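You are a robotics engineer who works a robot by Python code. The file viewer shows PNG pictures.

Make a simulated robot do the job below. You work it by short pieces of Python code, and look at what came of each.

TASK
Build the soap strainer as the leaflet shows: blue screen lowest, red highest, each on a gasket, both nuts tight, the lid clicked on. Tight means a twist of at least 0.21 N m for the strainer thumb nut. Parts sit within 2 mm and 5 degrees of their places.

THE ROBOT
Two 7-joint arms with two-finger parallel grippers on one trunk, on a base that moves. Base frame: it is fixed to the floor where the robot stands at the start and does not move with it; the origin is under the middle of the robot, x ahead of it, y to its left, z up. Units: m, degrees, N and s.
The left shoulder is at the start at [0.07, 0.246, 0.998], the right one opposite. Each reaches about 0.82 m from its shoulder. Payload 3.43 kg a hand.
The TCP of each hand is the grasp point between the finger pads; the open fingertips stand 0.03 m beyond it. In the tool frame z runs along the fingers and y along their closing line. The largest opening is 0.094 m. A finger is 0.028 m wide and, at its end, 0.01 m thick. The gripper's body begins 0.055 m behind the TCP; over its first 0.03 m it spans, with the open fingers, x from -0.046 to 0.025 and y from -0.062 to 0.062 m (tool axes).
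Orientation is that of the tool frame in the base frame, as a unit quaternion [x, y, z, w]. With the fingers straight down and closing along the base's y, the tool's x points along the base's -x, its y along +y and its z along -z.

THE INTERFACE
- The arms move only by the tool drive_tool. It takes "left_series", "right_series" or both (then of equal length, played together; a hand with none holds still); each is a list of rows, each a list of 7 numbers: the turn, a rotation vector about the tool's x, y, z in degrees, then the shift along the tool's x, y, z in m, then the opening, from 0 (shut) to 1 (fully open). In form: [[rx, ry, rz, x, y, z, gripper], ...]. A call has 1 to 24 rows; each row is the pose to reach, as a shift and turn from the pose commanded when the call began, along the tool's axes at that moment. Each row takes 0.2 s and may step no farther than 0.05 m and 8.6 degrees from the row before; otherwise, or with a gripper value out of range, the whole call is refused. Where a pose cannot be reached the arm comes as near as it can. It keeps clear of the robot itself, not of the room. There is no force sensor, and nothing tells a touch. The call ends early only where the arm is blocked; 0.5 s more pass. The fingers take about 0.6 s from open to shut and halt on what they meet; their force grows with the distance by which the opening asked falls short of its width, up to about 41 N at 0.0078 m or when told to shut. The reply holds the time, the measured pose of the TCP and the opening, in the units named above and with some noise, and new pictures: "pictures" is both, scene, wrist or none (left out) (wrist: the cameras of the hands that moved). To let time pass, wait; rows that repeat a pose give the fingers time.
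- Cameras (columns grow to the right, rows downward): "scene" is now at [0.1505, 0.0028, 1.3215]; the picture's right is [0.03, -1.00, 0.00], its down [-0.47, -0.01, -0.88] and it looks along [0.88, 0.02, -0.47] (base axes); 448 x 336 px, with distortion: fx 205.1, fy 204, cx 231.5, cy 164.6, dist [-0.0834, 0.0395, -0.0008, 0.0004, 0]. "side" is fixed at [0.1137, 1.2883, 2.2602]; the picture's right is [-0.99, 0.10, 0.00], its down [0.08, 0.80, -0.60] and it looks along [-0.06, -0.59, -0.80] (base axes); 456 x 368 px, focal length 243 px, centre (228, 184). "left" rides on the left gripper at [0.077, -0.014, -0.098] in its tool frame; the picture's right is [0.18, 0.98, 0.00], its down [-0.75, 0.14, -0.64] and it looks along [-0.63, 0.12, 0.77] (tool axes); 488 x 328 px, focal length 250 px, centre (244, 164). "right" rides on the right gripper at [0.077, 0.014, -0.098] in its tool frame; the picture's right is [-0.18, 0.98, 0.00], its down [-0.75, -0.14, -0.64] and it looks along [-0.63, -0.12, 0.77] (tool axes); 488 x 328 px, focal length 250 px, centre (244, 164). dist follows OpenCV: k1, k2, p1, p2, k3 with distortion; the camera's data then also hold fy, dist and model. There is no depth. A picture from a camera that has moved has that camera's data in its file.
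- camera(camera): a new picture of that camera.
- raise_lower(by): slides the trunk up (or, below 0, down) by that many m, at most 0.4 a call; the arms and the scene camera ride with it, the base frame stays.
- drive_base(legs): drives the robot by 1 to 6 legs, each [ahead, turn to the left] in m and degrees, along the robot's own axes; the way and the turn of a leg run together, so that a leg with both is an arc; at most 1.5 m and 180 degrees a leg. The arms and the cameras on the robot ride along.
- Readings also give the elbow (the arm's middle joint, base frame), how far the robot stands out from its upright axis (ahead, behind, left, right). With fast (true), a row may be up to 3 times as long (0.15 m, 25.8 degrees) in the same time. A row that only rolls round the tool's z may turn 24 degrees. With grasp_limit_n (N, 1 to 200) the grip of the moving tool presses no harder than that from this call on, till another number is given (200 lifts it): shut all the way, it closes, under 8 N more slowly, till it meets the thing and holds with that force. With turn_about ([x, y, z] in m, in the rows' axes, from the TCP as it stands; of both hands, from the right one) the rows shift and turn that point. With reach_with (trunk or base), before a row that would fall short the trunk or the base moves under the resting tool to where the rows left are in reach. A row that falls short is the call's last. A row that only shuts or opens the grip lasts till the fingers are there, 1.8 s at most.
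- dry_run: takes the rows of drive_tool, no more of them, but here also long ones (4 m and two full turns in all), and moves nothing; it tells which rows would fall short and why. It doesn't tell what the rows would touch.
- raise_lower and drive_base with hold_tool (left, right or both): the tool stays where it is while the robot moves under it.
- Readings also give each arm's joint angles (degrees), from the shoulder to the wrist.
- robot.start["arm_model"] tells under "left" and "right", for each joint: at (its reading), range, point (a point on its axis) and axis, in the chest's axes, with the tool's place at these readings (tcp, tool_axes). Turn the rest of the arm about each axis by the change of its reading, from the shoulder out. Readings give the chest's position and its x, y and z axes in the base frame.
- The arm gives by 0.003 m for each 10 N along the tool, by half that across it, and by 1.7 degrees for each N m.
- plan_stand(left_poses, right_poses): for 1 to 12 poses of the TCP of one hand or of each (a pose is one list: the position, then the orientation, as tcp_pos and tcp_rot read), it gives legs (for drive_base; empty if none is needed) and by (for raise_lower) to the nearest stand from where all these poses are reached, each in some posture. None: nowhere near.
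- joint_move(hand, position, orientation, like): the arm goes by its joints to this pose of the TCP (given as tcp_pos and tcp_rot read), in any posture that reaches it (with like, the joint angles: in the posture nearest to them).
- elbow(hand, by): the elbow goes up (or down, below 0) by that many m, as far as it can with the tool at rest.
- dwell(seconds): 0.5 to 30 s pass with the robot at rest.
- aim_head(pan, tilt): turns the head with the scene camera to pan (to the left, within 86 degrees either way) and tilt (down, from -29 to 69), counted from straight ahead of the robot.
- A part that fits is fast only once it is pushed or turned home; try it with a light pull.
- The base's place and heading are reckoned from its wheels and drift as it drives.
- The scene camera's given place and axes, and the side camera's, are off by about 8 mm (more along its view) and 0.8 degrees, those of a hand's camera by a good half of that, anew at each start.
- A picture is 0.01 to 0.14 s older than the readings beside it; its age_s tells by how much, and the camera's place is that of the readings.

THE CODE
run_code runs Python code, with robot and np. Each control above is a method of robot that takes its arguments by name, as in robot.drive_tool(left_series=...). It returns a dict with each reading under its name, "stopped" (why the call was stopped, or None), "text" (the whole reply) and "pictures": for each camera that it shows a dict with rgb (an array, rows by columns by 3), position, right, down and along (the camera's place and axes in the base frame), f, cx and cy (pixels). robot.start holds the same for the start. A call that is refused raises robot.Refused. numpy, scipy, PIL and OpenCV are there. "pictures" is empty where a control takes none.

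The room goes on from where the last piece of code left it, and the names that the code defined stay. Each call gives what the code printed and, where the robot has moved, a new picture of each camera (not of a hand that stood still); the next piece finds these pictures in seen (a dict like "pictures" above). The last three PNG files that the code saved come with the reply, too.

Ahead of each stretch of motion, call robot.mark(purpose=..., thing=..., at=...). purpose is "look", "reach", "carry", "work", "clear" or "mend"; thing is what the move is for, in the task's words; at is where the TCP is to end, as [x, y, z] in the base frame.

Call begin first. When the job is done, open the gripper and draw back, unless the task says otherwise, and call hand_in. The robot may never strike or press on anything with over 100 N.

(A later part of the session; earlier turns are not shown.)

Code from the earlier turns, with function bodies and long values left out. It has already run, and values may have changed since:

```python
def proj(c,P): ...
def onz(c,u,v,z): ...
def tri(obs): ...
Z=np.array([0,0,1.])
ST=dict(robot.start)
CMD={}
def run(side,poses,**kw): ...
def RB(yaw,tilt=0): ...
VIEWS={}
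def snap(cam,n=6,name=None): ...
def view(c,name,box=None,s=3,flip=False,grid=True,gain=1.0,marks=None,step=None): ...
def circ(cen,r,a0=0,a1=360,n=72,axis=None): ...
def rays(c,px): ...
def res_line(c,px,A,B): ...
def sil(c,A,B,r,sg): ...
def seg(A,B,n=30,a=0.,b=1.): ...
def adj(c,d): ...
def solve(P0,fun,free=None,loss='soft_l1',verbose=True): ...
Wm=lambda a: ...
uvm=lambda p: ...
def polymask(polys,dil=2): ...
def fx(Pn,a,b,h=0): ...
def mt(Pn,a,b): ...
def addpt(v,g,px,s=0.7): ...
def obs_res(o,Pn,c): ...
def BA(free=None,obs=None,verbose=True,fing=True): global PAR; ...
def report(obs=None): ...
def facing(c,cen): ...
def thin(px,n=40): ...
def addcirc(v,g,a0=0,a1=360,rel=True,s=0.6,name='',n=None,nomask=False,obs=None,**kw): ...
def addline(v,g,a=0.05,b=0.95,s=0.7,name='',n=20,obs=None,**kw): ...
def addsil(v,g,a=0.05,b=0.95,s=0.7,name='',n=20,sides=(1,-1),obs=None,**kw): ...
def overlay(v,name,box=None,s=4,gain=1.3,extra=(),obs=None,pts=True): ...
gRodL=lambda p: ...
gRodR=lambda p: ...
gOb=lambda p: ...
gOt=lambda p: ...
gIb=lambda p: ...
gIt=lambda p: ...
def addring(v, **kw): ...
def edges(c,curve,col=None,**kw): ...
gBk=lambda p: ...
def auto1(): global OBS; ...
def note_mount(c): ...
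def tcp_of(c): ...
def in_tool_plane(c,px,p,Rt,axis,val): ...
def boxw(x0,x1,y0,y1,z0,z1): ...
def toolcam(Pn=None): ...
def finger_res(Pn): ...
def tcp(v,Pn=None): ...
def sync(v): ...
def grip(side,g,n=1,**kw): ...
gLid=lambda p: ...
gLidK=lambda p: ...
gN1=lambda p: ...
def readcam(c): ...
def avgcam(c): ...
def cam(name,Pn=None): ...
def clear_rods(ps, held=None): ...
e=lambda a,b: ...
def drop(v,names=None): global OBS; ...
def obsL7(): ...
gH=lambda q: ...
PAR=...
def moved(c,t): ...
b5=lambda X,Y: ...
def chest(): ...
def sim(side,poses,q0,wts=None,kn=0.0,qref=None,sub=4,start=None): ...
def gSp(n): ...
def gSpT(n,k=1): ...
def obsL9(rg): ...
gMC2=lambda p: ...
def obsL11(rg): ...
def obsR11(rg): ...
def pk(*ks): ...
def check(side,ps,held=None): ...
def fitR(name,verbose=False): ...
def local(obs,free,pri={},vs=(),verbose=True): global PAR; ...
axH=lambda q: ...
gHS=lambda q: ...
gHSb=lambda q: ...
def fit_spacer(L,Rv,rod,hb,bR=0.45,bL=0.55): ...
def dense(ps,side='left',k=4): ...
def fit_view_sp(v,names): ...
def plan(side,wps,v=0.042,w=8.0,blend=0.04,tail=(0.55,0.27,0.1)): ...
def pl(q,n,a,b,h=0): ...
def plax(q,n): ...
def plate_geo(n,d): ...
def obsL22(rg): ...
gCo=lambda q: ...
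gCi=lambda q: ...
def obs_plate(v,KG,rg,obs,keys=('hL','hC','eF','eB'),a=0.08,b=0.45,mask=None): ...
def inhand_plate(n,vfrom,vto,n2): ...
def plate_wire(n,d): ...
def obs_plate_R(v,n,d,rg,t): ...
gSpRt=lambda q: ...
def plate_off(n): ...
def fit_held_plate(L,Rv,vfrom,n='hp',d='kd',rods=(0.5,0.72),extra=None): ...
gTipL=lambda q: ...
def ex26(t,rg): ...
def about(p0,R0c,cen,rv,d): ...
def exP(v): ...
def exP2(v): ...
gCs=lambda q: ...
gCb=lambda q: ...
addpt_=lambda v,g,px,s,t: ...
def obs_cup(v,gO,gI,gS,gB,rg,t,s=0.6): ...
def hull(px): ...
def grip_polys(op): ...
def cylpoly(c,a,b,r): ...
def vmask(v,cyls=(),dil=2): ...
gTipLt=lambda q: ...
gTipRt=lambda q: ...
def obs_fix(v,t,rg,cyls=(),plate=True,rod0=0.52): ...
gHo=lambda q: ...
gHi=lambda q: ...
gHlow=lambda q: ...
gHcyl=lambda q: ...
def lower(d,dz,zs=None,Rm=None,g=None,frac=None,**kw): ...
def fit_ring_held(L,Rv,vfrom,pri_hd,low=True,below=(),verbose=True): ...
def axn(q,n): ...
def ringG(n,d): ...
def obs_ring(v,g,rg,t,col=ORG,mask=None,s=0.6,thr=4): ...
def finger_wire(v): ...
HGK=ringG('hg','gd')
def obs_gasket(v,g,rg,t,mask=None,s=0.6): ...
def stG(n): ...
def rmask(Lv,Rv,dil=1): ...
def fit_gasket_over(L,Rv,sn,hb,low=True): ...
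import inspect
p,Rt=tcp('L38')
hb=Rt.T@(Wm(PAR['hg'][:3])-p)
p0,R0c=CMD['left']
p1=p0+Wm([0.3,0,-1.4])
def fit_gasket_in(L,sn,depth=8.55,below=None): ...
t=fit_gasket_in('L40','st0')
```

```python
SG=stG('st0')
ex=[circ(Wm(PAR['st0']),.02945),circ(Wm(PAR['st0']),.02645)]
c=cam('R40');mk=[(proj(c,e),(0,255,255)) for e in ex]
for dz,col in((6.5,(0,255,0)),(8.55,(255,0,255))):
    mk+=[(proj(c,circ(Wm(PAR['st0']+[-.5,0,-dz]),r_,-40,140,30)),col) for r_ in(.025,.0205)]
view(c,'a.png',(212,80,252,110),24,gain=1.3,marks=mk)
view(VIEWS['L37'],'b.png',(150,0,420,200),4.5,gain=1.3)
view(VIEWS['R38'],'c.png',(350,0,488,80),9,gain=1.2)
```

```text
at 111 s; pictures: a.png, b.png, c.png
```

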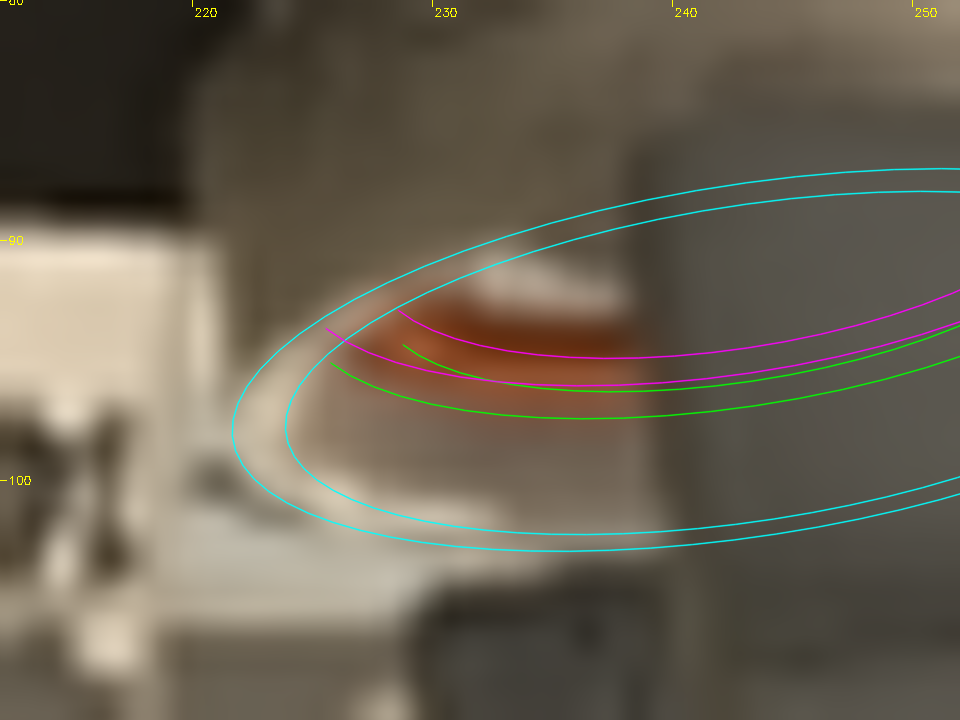

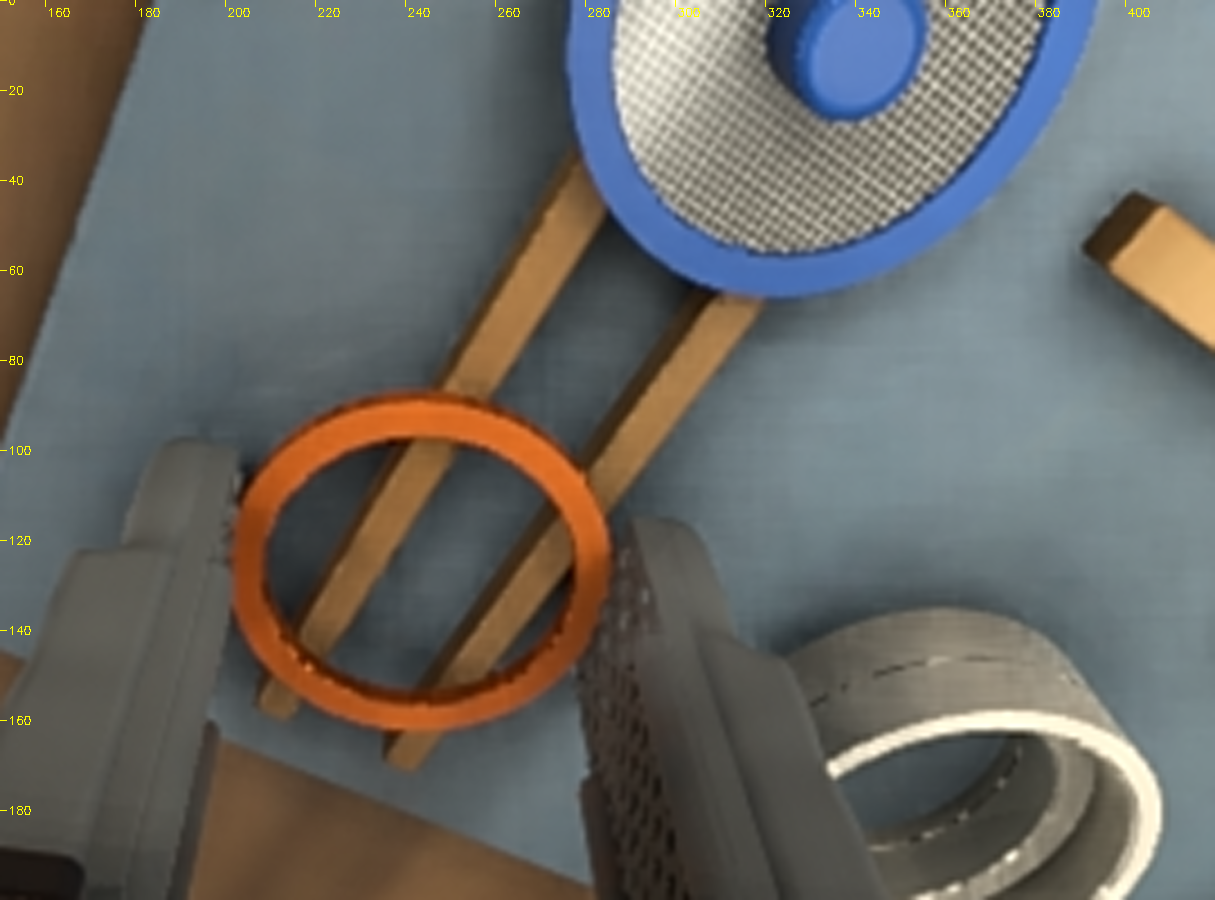

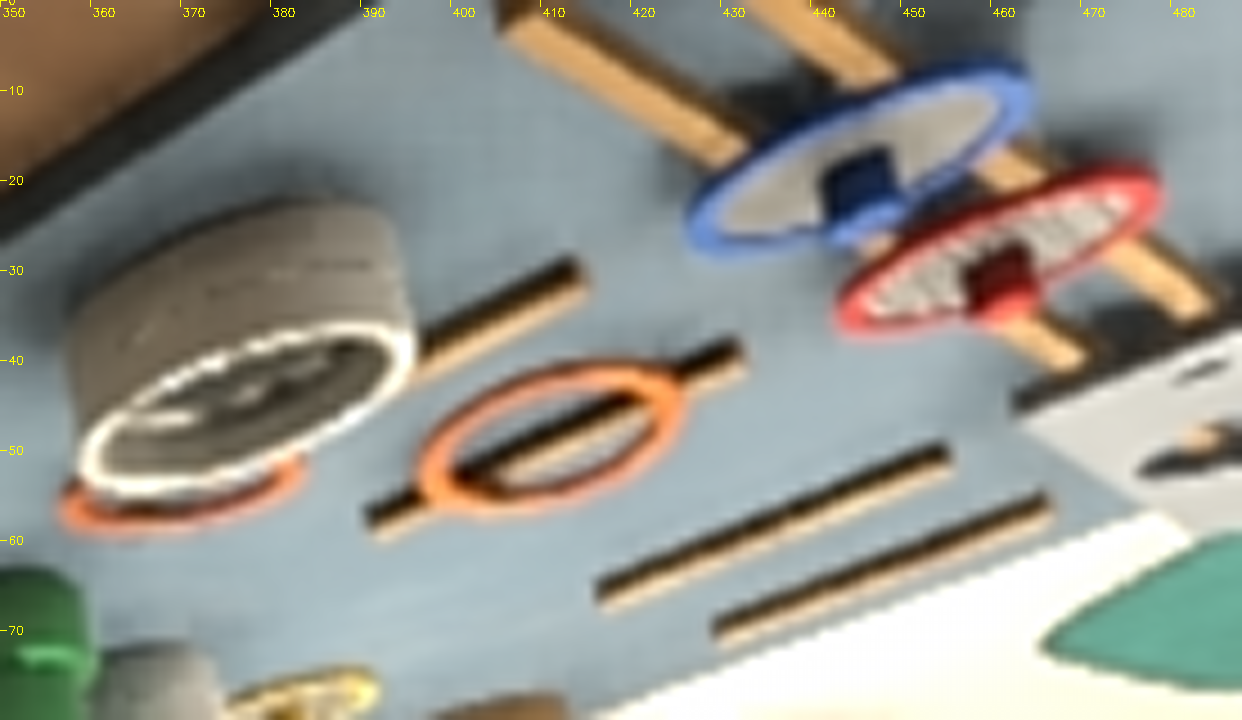

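```python
# screen: PAR[n]=(u,v,z of rim top), scd=[ro, ri, thick, knob r, knob h]
PAR['scd']=np.array([25.3,20.5,2.0,7.0,11.0])
def scG(n):
    c0=lambda q:Wm(q[n][:3]);ax=lambda q:axn(q,n);d=lambda q:q['scd']/1000
    return dict(ot=lambda q:(c0(q),d(q)[0],ax(q)),it=lambda q:(c0(q),d(q)[1],ax(q)),ob=lambda q:(c0(q)-ax(q)*d(q)[2],d(q)[0],ax(q)),kt=lambda q:(c0(q)+ax(q)*d(q)[4],d(q)[3],ax(q)),kb=lambda q:(c0(q),d(q)[3],ax(q)),kc=lambda q:(c0(q),c0(q)+ax(q)*d(q)[4],d(q)[3]))
c=cam('L37');print(uvm(onz(c,338,11,0.894)),uvm(onz(c,322,65.5,0.8832)))
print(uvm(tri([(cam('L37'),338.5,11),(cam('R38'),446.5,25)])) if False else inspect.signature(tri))
print(uvm(onz(cam('R38'),446.5,24.8,.894)),uvm(onz(cam('R38'),445.5,17.5,.883)))
```

```text
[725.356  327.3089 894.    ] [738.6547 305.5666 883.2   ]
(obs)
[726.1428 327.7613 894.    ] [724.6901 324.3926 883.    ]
at 111 s; pictures: none, as the robot has not moved
```

```python
PAR['blue']=np.array([725.5,326.5,883.2]);g=scG('blue');B=np.array([-.5,-.15,.85])
for rg in(4,2):
    t=[]
    for v in('L36','L37'):
        addcirc(v,g['ot'],90,300,rng=rg,mask=None,obs=t,name='ot',col=-B,n=40)
        addcirc(v,g['it'],60,300,rng=rg,mask=None,obs=t,name='it',col=(-.8,-.5,0),n=40)
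        addcirc(v,g['kt'],100,260,rng=rg,mask=None,obs=t,name='kt',col=(.8,.5,0),n=14)
    v='R38'
    addcirc(v,g['ot'],100,260,rng=min(rg,2.5),mask=None,obs=t,name='ot',col=-B,n=20,s=1)
    addcirc(v,g['ob'],-80,80,rng=min(rg,2.5),mask=None,obs=t,name='ob',col=-B,n=20,s=1)
    addcirc(v,g['kb'],-70,70,rng=min(rg,2.5),mask=None,obs=t,name='kb',col=(.6,.6,.5),n=8,s=1)
    local(t,['blue','scd'],{'blue':([725.5,326.5,883.2],[5,5,.7]),'scd':([25.3,20.5,2,7,11],[1,2,.5,2,4])},verbose=rg<3)
report(t)
overlay('L37','a.png',(260,0,410,80),8,obs=t);overlay('R38','b.png',(415,0,488,45),16,obs=t,extra=[circ(*g['kt'](PAR)[:2])],pts=False)
```

```text
n 163 rms 1.03 med 0.86
  scd [25.46 20.47  2.13  8.72  3.16] +- [0.18 0.15 0.42 0.43 1.14]
  blue [725.76 328.02 884.56] +- [0.19 0.13 0.38]
L36 circ ot (22, np.float64(0.63), np.float64(0.24)) | L36 circ it (24, np.float64(0.6), np.float64(0.35)) | L36 circ kt (8, np.float64(-0.07), np.float64(0.65)) | L37 circ ot (22, np.float64(-0.62), np.float64(0.19)) | L37 circ it (25, np.float64(-0.54), np.float64(0.44)) | L37 circ kt (9, np.float64(0.02), np.float64(0.85)) | R38 circ ot (20, np.float64(-0.33), np.float64(0.61)) | R38 circ ob (20, np.float64(0.02), np.float64(0.53)) | R38 circ kb (5, np.float64(-0.07), np.float64(0.29)) |
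at 111 s; pictures: a.png, b.png
```

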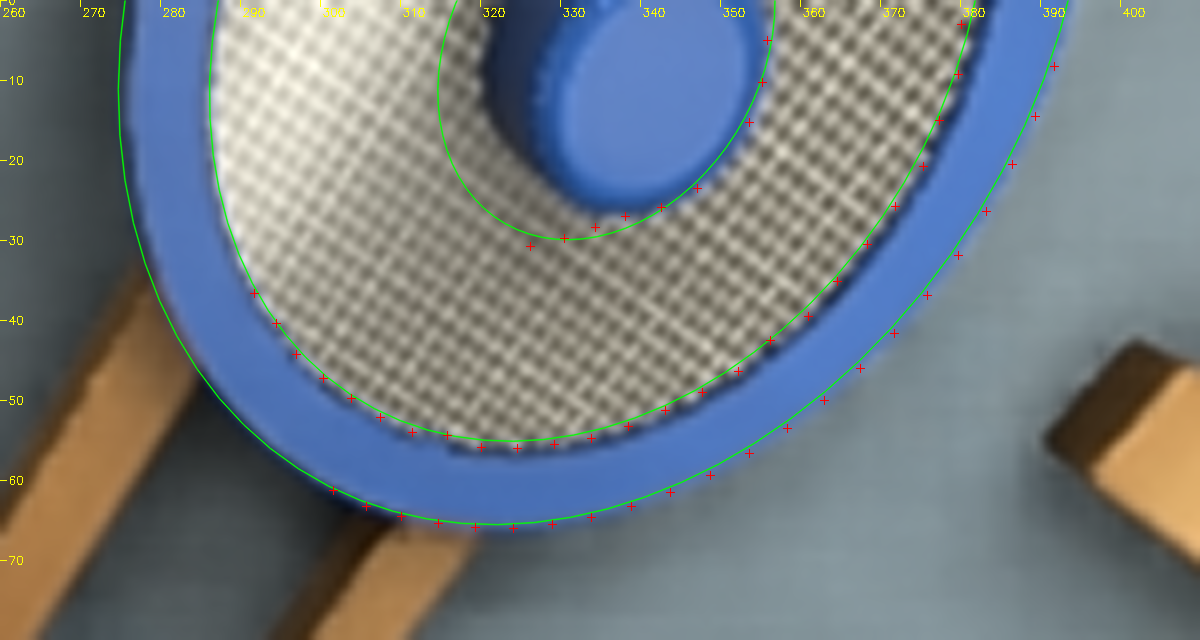

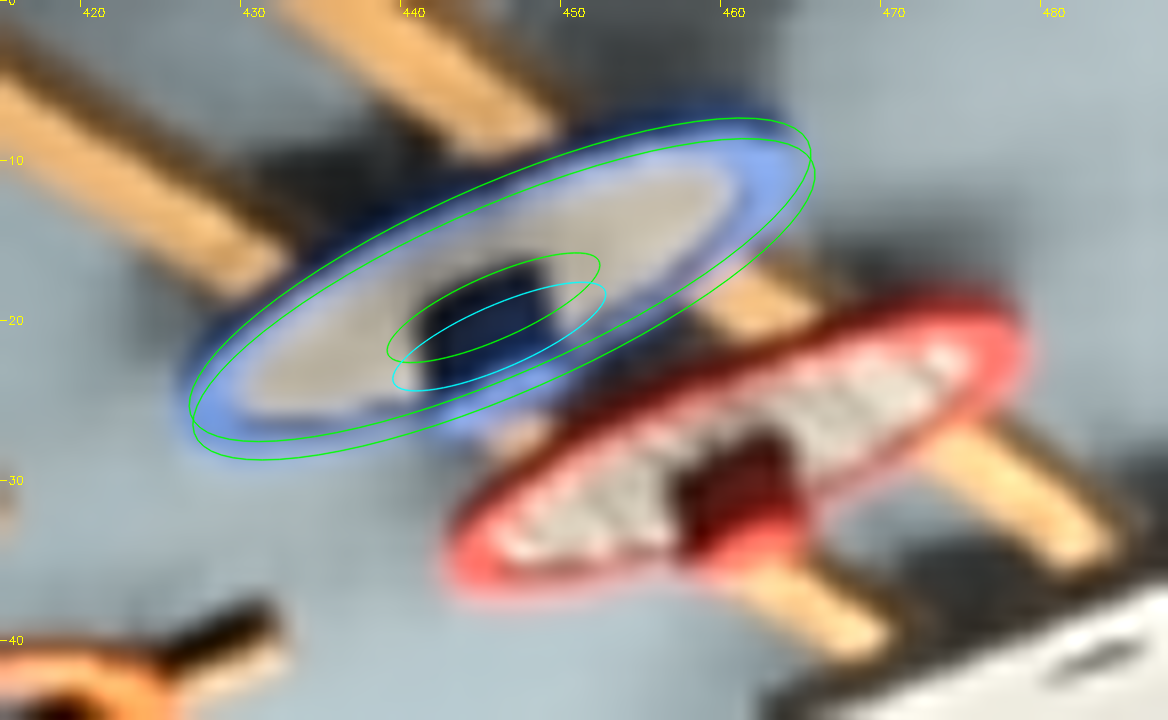

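```python
p0,R0c=CMD['left'];u0=uvm(p0);print(u0,ST['chest position'])
PAR['scd']=np.array([25.4,20.5,2.5,6.0,10.0]);PAR['blue']=np.array([725.7,327.5,884.0])
wp=[(Wm([u0[0],u0[1],1042]),RB(-70),0.55,0.03),(Wm([800,10,1045]),RB(-70),0.45),(Wm([785,190,1005]),RB(-70),0.35),(Wm([726.5,328.5,948]),RB(-70),0.32),(Wm([726.5,328.5,930]),RB(-70),0.32,0.025)]
ps=plan('left',wp,blend=[0.02,0.04,0.06,0.015]);print(len(ps));check('left',ps);print(clear_rods(dense(ps)))
```

```text
[ 859.9402   -7.5377 1017.3539] [0.3318, 0.0616, 1.25]
14
elbow low [ 659.  564. 1242.] elbow end [ 582.  605. 1245.] q end [ 84. 108.  66. 140. -88. -83.  21.] rods (np.float64(5.1), 3, 'L', 0)
14 rows; every row is in reach
(np.float64(5.1), 15, 'L', 0)
at 111 s; pictures: scene, side
```

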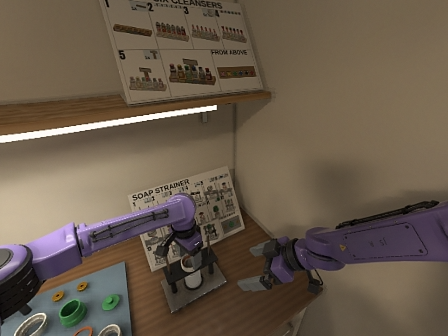

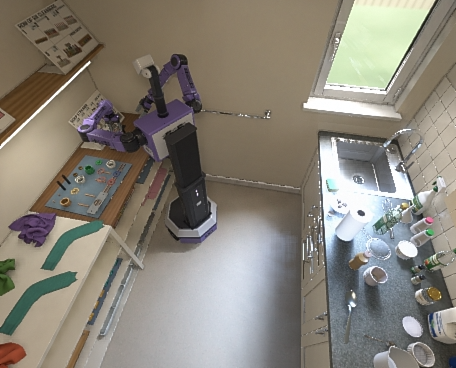

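```python
wp=[(Wm([u0[0],u0[1],1055]),RB(-70),0.55,0.03),(Wm([795,5,1065]),RB(-70),0.45),(Wm([785,190,1010]),RB(-70),0.35),(Wm([726.5,328.5,948]),RB(-70),0.32),(Wm([726.5,328.5,930]),RB(-70),0.32,0.025)]
ps=plan('left',wp,blend=[0.025,0.04,0.06,0.015]);print(len(ps));check('left',ps);cl=clear_rods(dense(ps));print(cl)
if cl[0]>12:
    robot.mark(purpose='reach',thing='blue screen',at=list(ps[-1][0]))
    run('left',ps);snap('left',8,'L41');snap('right',8,'R41');fitR('R41')
    g=scG('blue');overlay('L41','a.png',(150,20,340,200),5,obs=[],extra=[circ(*g[k](PAR)[:2]) for k in('ot','it','kt')]+finger_wire('L41'))
    view(VIEWS['R41'],'b.png',(380,0,488,90),9,gain=1.2)
```

```text
15
elbow low [ 620.  589. 1242.] elbow end [ 582.  605. 1244.] q end [ 85. 108.  66. 140. -88. -83.  21.] rods (np.float64(16.5), 0, 'R', 1)
15 rows; every row is in reach
(np.float64(14.6), 0, 'R', 1)
left t 114.3 uvz [0.7267 0.3249 0.9324] err mm [ 0.2 -3.6  2.4] rot err [-0.32 -0.01  0.05] open 0.0315 q [86.6, 108.0, 64.0, 140.4, -88.5, -83.9, 22.0] chest z 1.2502
at 114 s; pictures: scene, left, side, a.png, b.png
```

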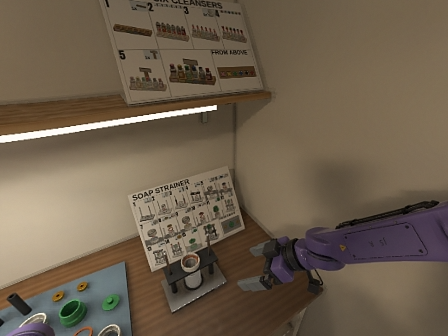

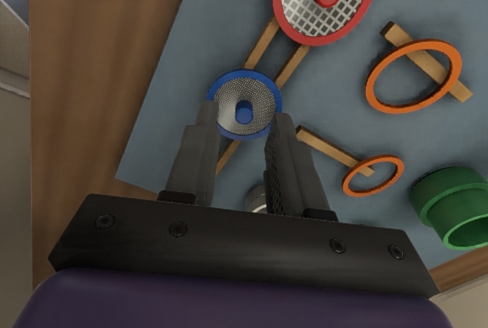

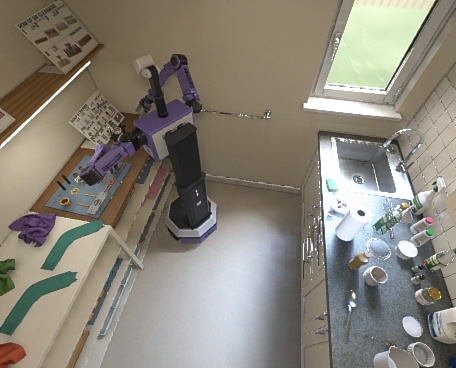

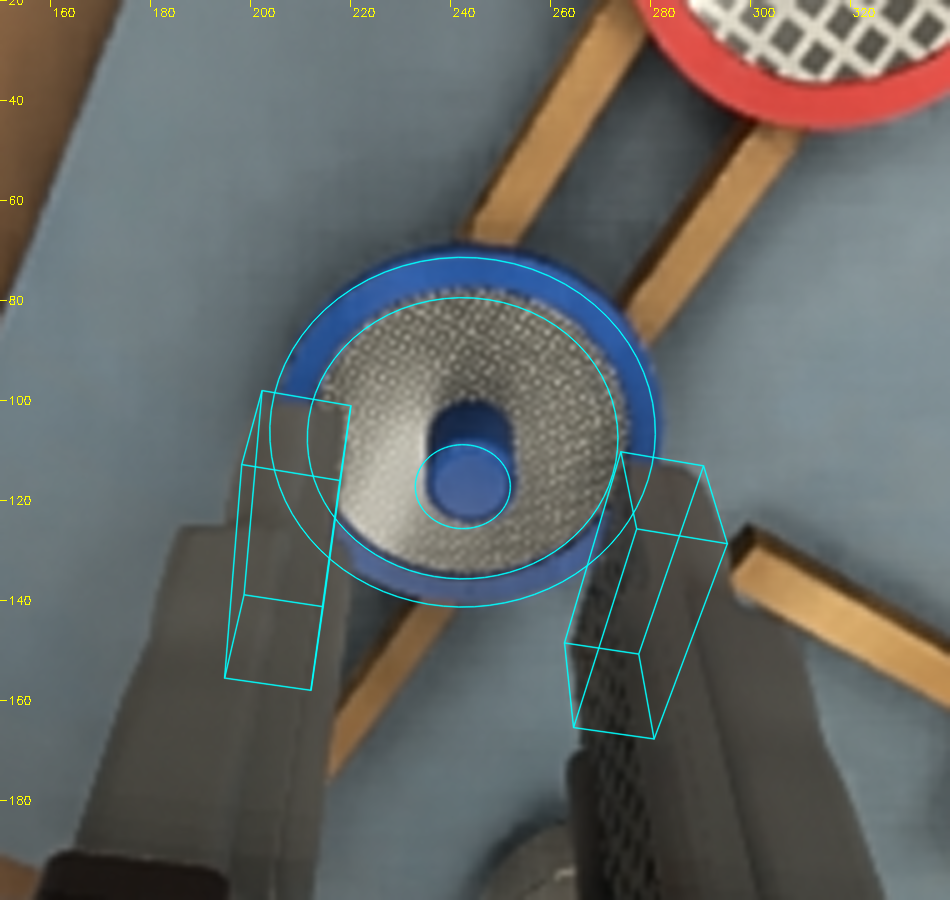

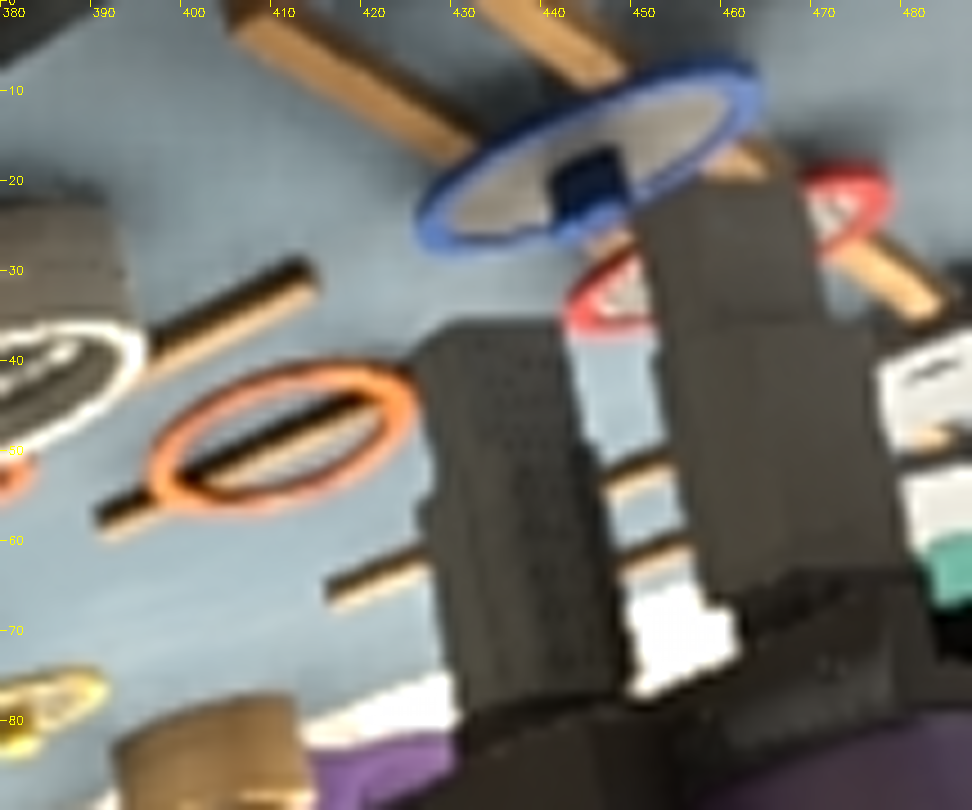

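```python
def obs_screen(v,g,rg,t,B,mask='auto',knob=True,s=0.6):
    m=vmask(v) if mask=='auto' else mask;B=np.array(B,float)
    addcirc(v,g['ob'],-75,75,rng=rg,mask=m,obs=t,name='ob',col=-B,n=24,s=s)
    addcirc(v,g['ot'],100,260,rng=rg,mask=m,obs=t,name='ot',col=-B,n=24,s=s)
    addcirc(v,g['it'],-90,90,rng=rg,mask=m,obs=t,name='it',col=B,n=24,s=s*1.5)
    if knob:
        addcirc(v,g['kt'],100,260,rng=rg,mask=m,obs=t,name='kt',col=-B,n=12,s=s)
        addcirc(v,g['kb2'],-80,80,rng=rg,mask=m,obs=t,name='kb',col=-B,n=12,s=s)
def scG(n):
    c0=lambda q:Wm(q[n][:3]);ax=lambda q:axn(q,n);d=lambda q:q['scd']/1000
    return dict(ot=lambda q:(c0(q),d(q)[0],ax(q)),it=lambda q:(c0(q),d(q)[1],ax(q)),ob=lambda q:(c0(q)-ax(q)*d(q)[2],d(q)[0],ax(q)),kt=lambda q:(c0(q)+ax(q)*d(q)[4],d(q)[3],ax(q)),kb=lambda q:(c0(q),d(q)[3],ax(q)),kb2=lambda q:(c0(q)-ax(q)*0.0005,d(q)[3],ax(q)),kc=lambda q:(c0(q),c0(q)+ax(q)*d(q)[4],d(q)[3]))
g=scG('blue');BL=(-.8,-.45,.1)
for rg in(3.5,2):
    t=[];obs_screen('L41',g,rg,t,BL)
    v='L37'
    addcirc(v,g['ot'],60,300,rng=rg,mask=None,obs=t,name='ot',col=(.8,.45,-.4),n=40)
    addcirc(v,g['it'],60,300,rng=rg,mask=None,obs=t,name='it',col=(-.8,-.5,0),n=40)
    addcirc(v,g['kt'],110,250,rng=rg,mask=None,obs=t,name='kt',col=(.8,.3,-.5),n=14)
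    local(t,['blue','scd'],{'blue':([725.5,327.5,884],[5,5,2]),'scd':([25.3,20.5,2.5,6,10],[1,2,.5,2,2])},vs=['L37'],verbose=rg<3)
report(t);overlay('L41','a.png',(190,55,300,155),9,obs=t);overlay('L37','b.png',(260,0,410,80),8,obs=t)
p,Rt=tcp('L41');print('\ntcp',uvm(p).round(2),'-cmd',uvm(p-CMD['left'][0]).round(2),'screen-tcp',(PAR['blue']-uvm(p)).round(2))
```

```text
n 146 rms 0.72 med 0.3
  scd [25.81 20.65  1.87  5.85 10.68] +- [0.26 0.21 0.54 0.14 0.45]
  blue [726.38 328.38 882.93] +- [0.37 0.58 1.28]
  dL37 [ 0.27 -0.76  0.17  0.03  0.02  0.01] +- [0.44 0.5  0.53 0.1  0.09 0.09]
L41 circ ob (23, np.float64(0.21), np.float64(0.56)) | L41 circ ot (4, np.float64(0.07), np.float64(0.09)) | L41 circ it (19, np.float64(-0.28), np.float64(0.43)) | L41 circ kt (12, np.float64(0.02), np.float64(0.11)) | L41 circ kb (12, np.float64(-0.07), np.float64(0.19)) | L37 circ ot (25, np.float64(-0.17), np.float64(0.5)) | L37 circ it (25, np.float64(0.11), np.float64(0.42)) | L37 circ kt (12, np.float64(-0.04), np.float64(0.46)) | 
tcp [726.47 326.79 932.84] -cmd [-0.03 -1.71  2.84] screen-tcp [ -0.1    1.59 -49.91]
at 114 s; pictures: a.png, b.png
```

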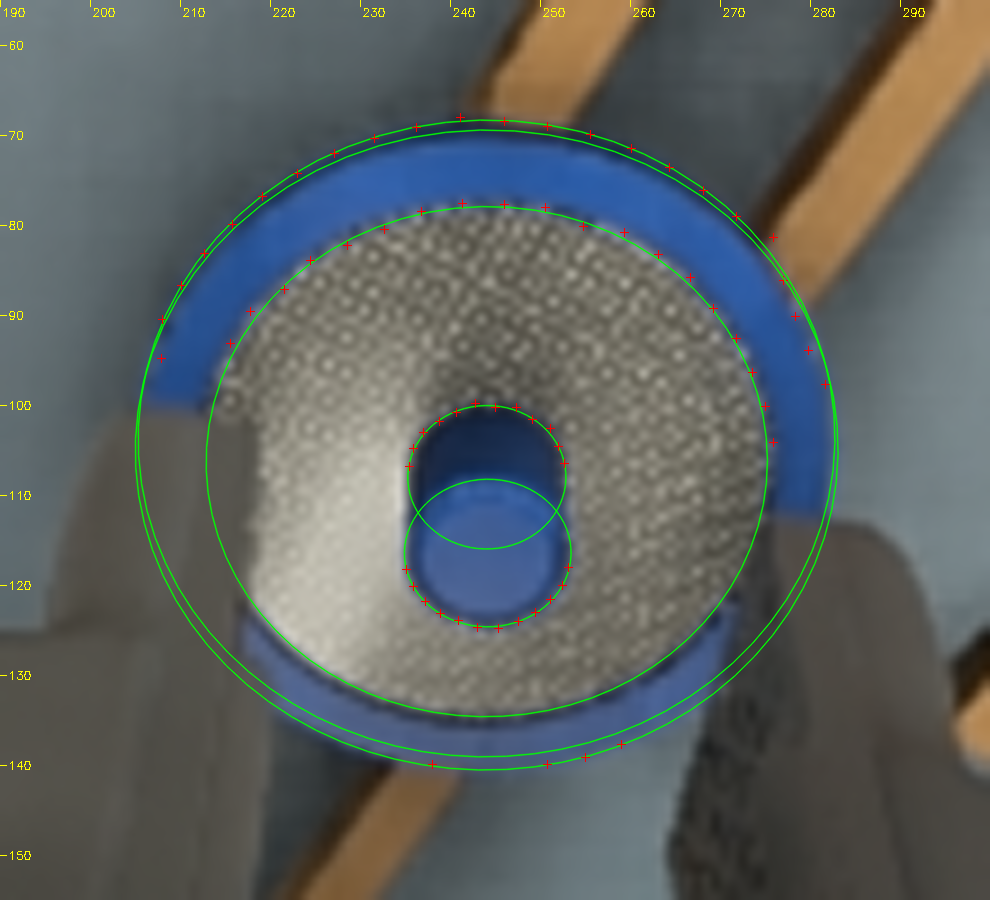

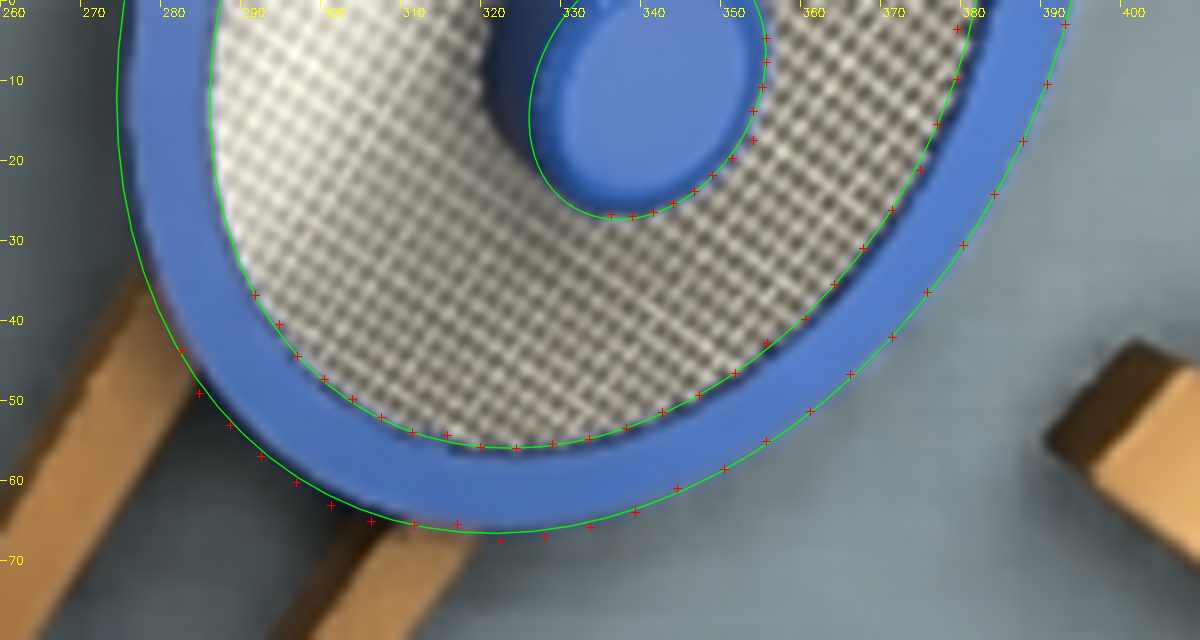

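```python
p0,R0c=CMD['left'];p1=p0+Wm([0,1.0,-16.8])
robot.mark(purpose='reach',thing='blue screen',at=list(p1))
run('left',[(p0+Wm([0,1.0,-9]),R0c,0.28),(p0+Wm([0,1.0,-15]),R0c,0.25),(p1,R0c,0.23)])
snap('left',8,'L42');snap('right',8,'R42');fitR('R42')
b0=PAR['blue'].copy()
for rg in(3,2):
    t=[];obs_screen('L42',g,rg,t,BL);local(t,['blue'],{'blue':(b0,[3,3,1.5])},verbose=rg<3)
p,Rt=tcp('L42');print('\ntcp',uvm(p).round(2),'-cmd',uvm(p-CMD['left'][0]).round(2),'screen-tcp',(PAR['blue']-uvm(p)).round(2),'tool',(Rt.T@(Wm(PAR['blue'])-p)*1000).round(2))
overlay('L42','a.png',(190,65,300,165),9,obs=t);overlay('R42','b.png',(415,0,488,45),16,obs=[],extra=finger_wire('L42'))
```

```text
left t 115.3 uvz [0.7264 0.3275 0.9148] err mm [-0.1 -2.   1.6] rot err [-0.32 -0.01 -0.02] open 0.0223 q [85.9, 106.5, 61.4, 138.7, -92.0, -80.4, 21.5] chest z 1.2502
n 61 rms 0.66 med 0.28
  blue [726.39 328.   882.41] +- [0.16 0.22 0.5 ]

tcp [725.7  328.57 916.4 ] -cmd [-0.8  -0.93  3.2 ] screen-tcp [  0.7   -0.57 -33.99] tool [-0.58  0.46 34.  ]
at 115 s; pictures: scene, left, side, a.png, b.png
```

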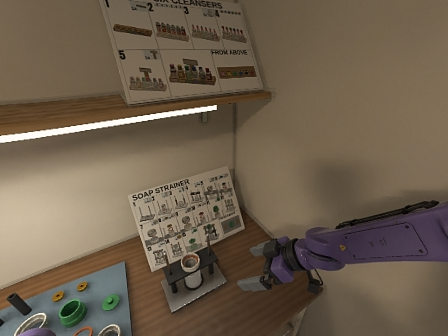

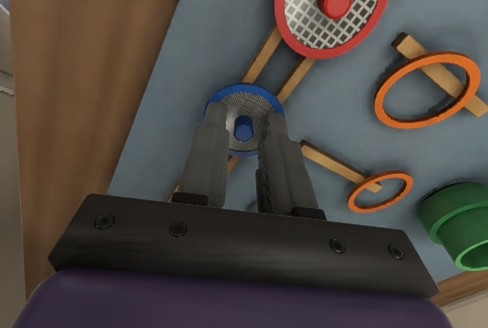

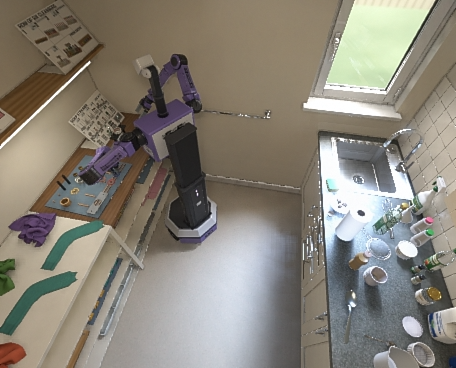

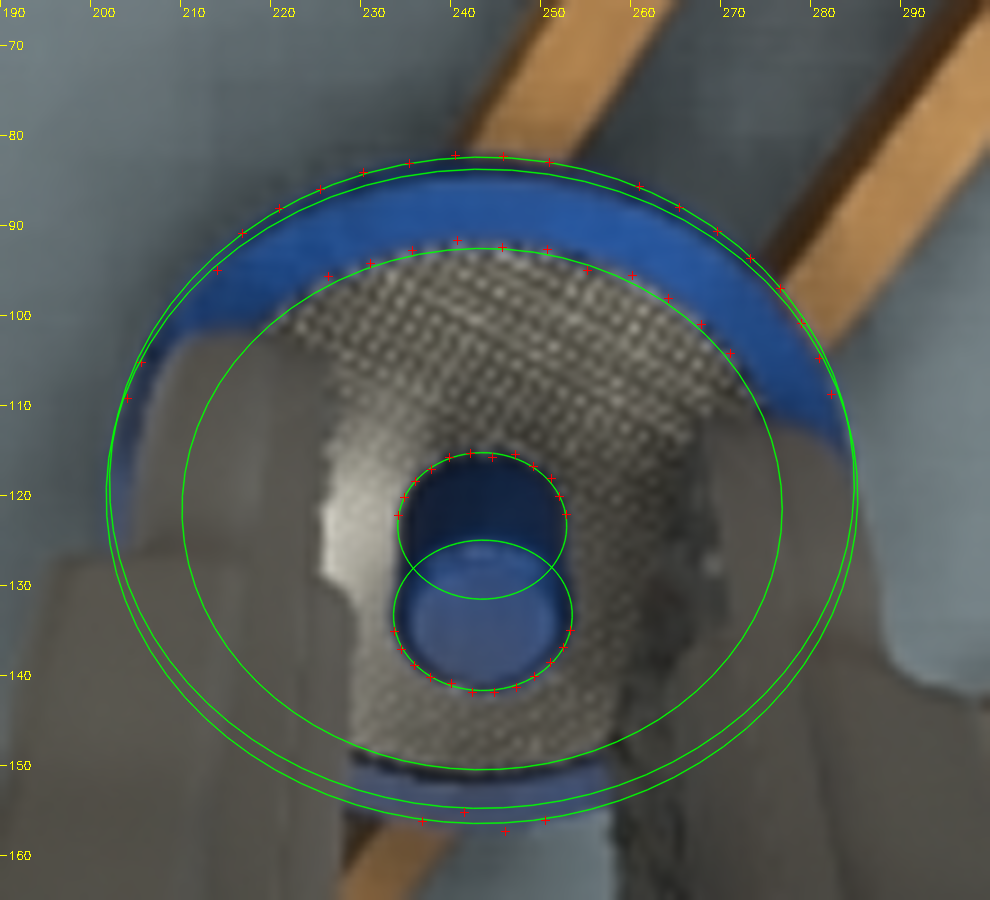

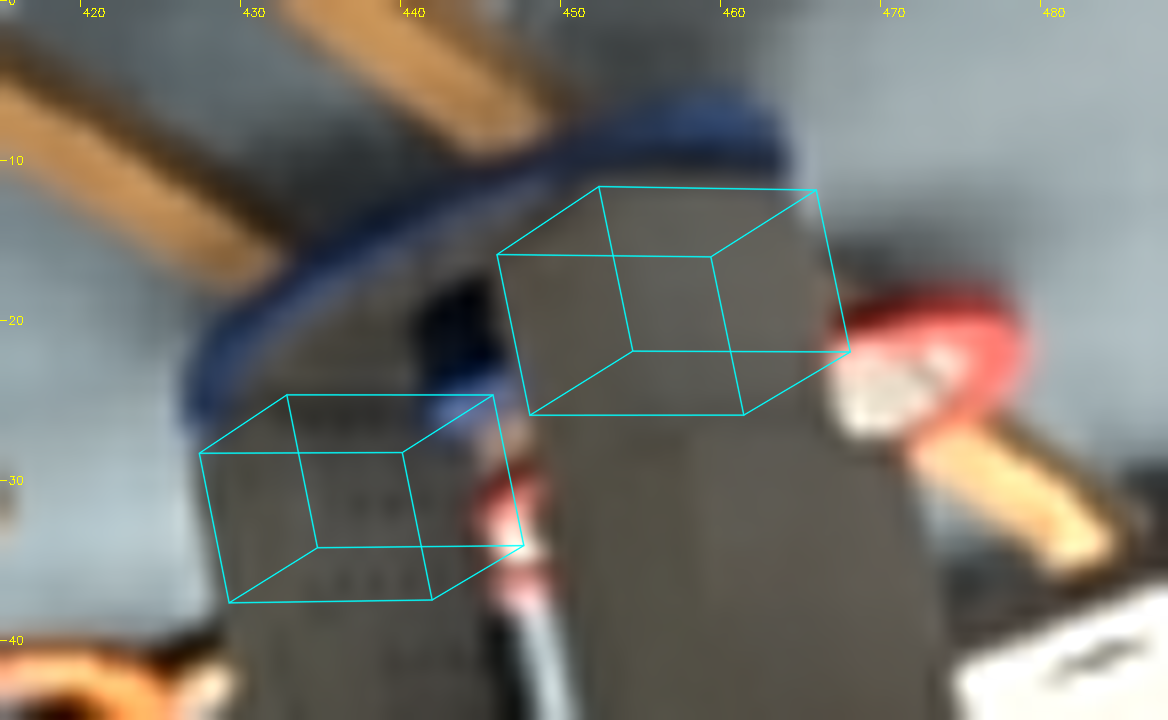

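```python
p0,R0c=CMD['left'];p1=p0+Wm([0.3,0,-1.5])
run('left',[(p1,R0c,0.23),(p1,R0c,0.0)],grasp_limit_n=15)
snap('left',8,'L43')
b0=PAR['blue'].copy()
for rg in(3,2):
    t=[];obs_screen('L43',g,rg,t,BL);local(t,['blue'],{'blue':(b0,[3,3,1.5])},verbose=rg<3)
p,Rt=tcp('L43');hb=Rt.T@(Wm(PAR['blue'])-p);print('\ntcp',uvm(p).round(2),'-cmd',uvm(p-CMD['left'][0]).round(2),'tool',(hb*1000).round(2))
overlay('L43','a.png',(190,65,300,165),9,obs=t)
wp=[(Wm([727,329,945]),RB(-70),0.0,0.025),(Wm([785,190,1015]),RB(-70),0.0),(Wm([790,5,1065]),RB(-70),0.0),(Wm([860.3,-7.5,1058]),RB(-70),0.0,0.03),(Wm([860.3,-7.5,1029]),RB(-70),0.0,0.02)]
ps=plan('left',wp,blend=[0.015,0.06,0.04,0.025]);print(len(ps));check('left',ps,6);print(clear_rods(dense(ps),6))
```

```text
left t 116.5 uvz [0.7254 0.3268 0.9146] err mm [-1.4 -2.7  2.9] rot err [-0.32 -0.01 -0.02] open 0.0108 q [85.8, 106.3, 61.2, 138.5, -92.1, -80.2, 21.4] chest z 1.2502
n 41 rms 0.72 med 0.36
  blue [726.05 327.57 881.9 ] +- [0.23 0.32 0.89]

tcp [725.63 328.26 915.19] -cmd [-1.17 -1.24  3.49] tool [-0.62  0.17 33.29]
16
elbow low [ 623.  587. 1240.] elbow end [ 778.  315. 1260.] q end [ 93.  35.  81.  84. -56. -99.  41.] rods (np.float64(15.2), 15, 'R', 1)
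16 rows; every row is in reach
(np.float64(15.2), 63, 'R', 1)
at 117 s; pictures: scene, left, side, a.png
```

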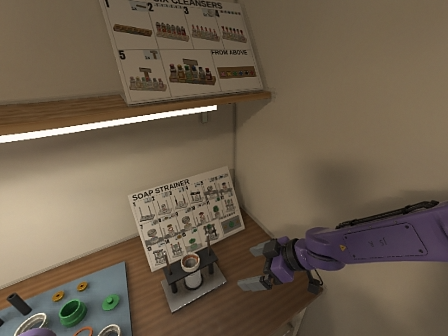

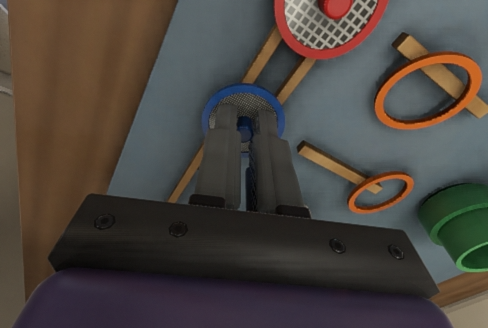

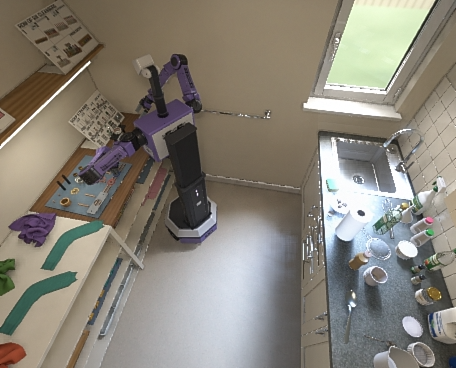

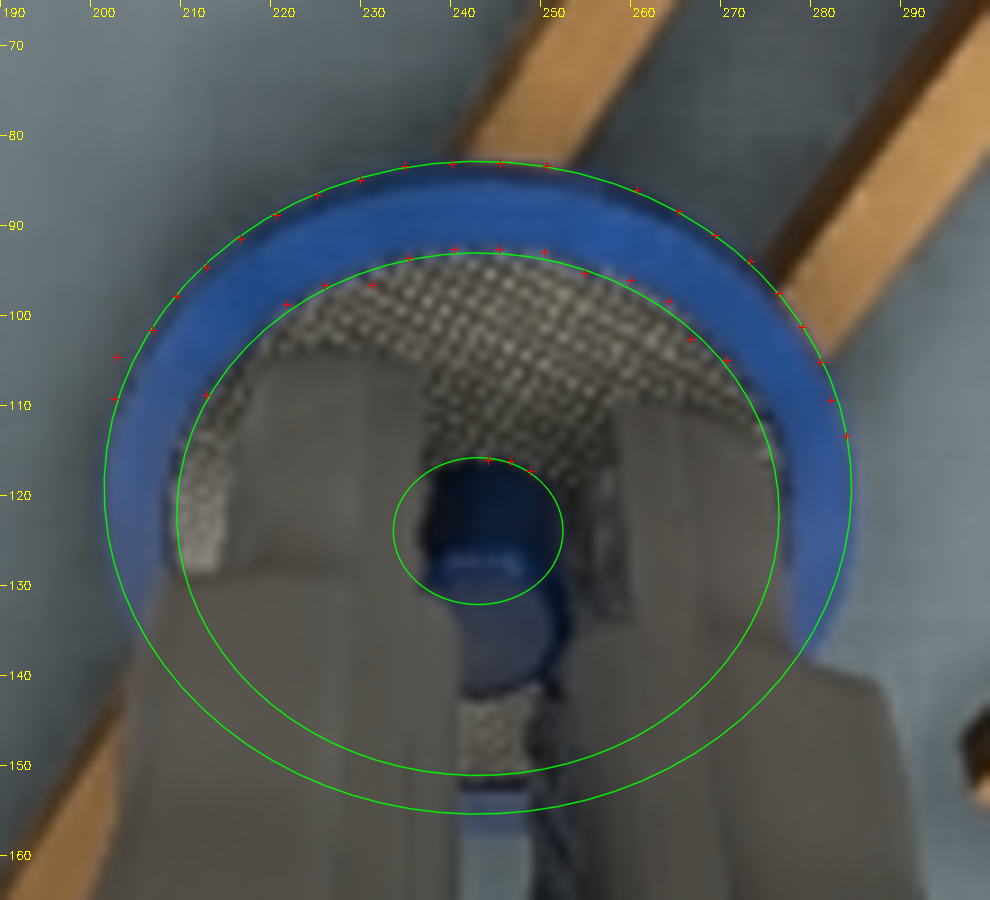

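```python
wp=[(Wm([727,329,945]),RB(-70),0.0,0.025),(Wm([785,190,1015]),RB(-70),0.0),(Wm([790,5,1065]),RB(-70),0.0),(Wm([860.0,-7.3,1058]),RB(-70),0.0,0.03),(Wm([860.0,-7.3,1026]),RB(-70),0.0,0.02)]
ps=plan('left',wp,blend=[0.015,0.06,0.04,0.025])
robot.mark(purpose='carry',thing='blue screen onto the gasket',at=list(ps[-1][0]+Wm([0,0,-10])))
run('left',ps);snap('left',8,'L44');snap('right',8,'R44');fitR('R44')
def fit_screen_over(L,Rv,sn,hb,B,low=True,Rcol=None):
    SG=stG(sn);p,Rt=tcp(L);PAR['hs']=np.r_[uvm(p+Rt@hb),0,0];h0=PAR['hs'].copy();s0=PAR[sn].copy();g=scG('hs');B=np.array(B,float)
    for rg in(3,2,1.6):
        t=[];obs_fix(L,t,max(rg,2),[(Wm(PAR[sn])-Z*(PAR[sn][2]-971)/1000,Wm(PAR[sn])+Z*.012,.0305)])
        m=vmask(L,dil=1)
        addcirc(L,SG['i'],-55,55,rng=rg,mask=m,obs=t,name='i',col=(.6,.6,.6))
        if low: addcirc(L,SG['low'],-70,70,rng=rg,mask=m,obs=t,name='low',col=(-.6,-.6,-.6))
        addcirc(L,g['it'],-90,90,rng=rg,mask=m,obs=t,name='it',col=B,n=24,s=.9)
        addcirc(L,g['ot'],-110,110,rng=rg,mask=m,obs=t,name='ot',col=(0,-.3,-.9) if B[0]<-.5 else (-.9,-.3,0),n=24,s=.9)
        addsil(Rv,SG['cyl'],0.1,0.8,rng=min(rg,2),obs=t,name='cyl',n=8,thr=2)
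        mr=rmask(L,Rv)
        addcirc(Rv,g['ob'],-85,85,rng=rg,mask=mr,obs=t,name='Rob',col=-B,n=20);addcirc(Rv,g['ot'],95,265,rng=rg,mask=mr,obs=t,name='Rot',col=-B,n=20)
        local(t,['hs',sn],{'hs':(h0,[2,2,2,10,10]),sn:(s0,[.3,.3,.3])},vs=[L],verbose=rg<1.8)
    report(t);p,Rt=tcp(L)
    print('\nscreen - rim',(PAR['hs'][:3]-PAR[sn]).round(2),'in hand',(Rt.T@(Wm(PAR['hs'][:3])-p)*1000).round(2),'err',uvm(p-CMD['left'][0]).round(2));return t
t=fit_screen_over('L44','R44','st0',hb,BL)
overlay('L44','a.png',(180,45,310,185),7,obs=t);overlay('R44','b.png',(205,60,280,125),13,obs=t,pts=False)
```

```text
left t 120.1 uvz [ 0.8598 -0.0089  1.0296] err mm [-0.2 -1.6  3.6] rot err [-0.16 -0.   -0.02] open 0.0108 q [91.9, 34.8, 82.5, 84.4, -56.8, -100.5, 42.1] chest z 1.2496
n 197 rms 0.62 med 0.36
  st0 [859.73  -8.   990.02] +- [0.14 0.12 0.28]
  hs [859.75  -7.36 996.99 -16.75  -0.91] +- [ 0.21  0.19  0.32 16.13  8.81]
  dL44 [ 0.23 -0.98  1.    0.02 -0.14  0.25] +- [0.28 0.17 0.24 0.06 0.09 0.11]
L44 circ tipL (16, np.float64(-0.11), np.float64(0.49)) | L44 sil rodL (14, np.float64(0.12), np.float64(0.24)) | L44 sil rodL (13, np.float64(-0.49), np.float64(0.04)) | L44 line eF (22, np.float64(-0.09), np.float64(0.51)) | L44 line eB (10, np.float64(0.18), np.float64(0.05)) | L44 line eR (12, np.float64(0.2), np.float64(0.09)) | L44 line right (5, np.float64(-0.64), np.float64(0.1)) | L44 circ i (13, np.float64(-0.0), np.float64(0.18)) | L44 circ low (17, np.float64(0.05), np.float64(0.14)) | L44 circ it (13, np.float64(0.52), np.float64(0.51)) | L44 circ ot (17, np.float64(-0.21), np.float64(0.6)) | R44 sil cyl (7, np.float64(-0.06), np.float64(0.24)) | R44 sil cyl (8, np.float64(-0.34), np.float64(0.11)) | R44 circ Rob (10, np.float64(0.13), np.float64(0.51)) | R44 circ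 Rot (6, np.float64(-0.05), np.float64(0.3)) | 
screen - rim [0.03 0.64 6.96] in hand [ 0.31  0.36 32.35] err [-0.52 -0.37  3.34]
at 120 s; pictures: scene, left, side, a.png, b.png
```

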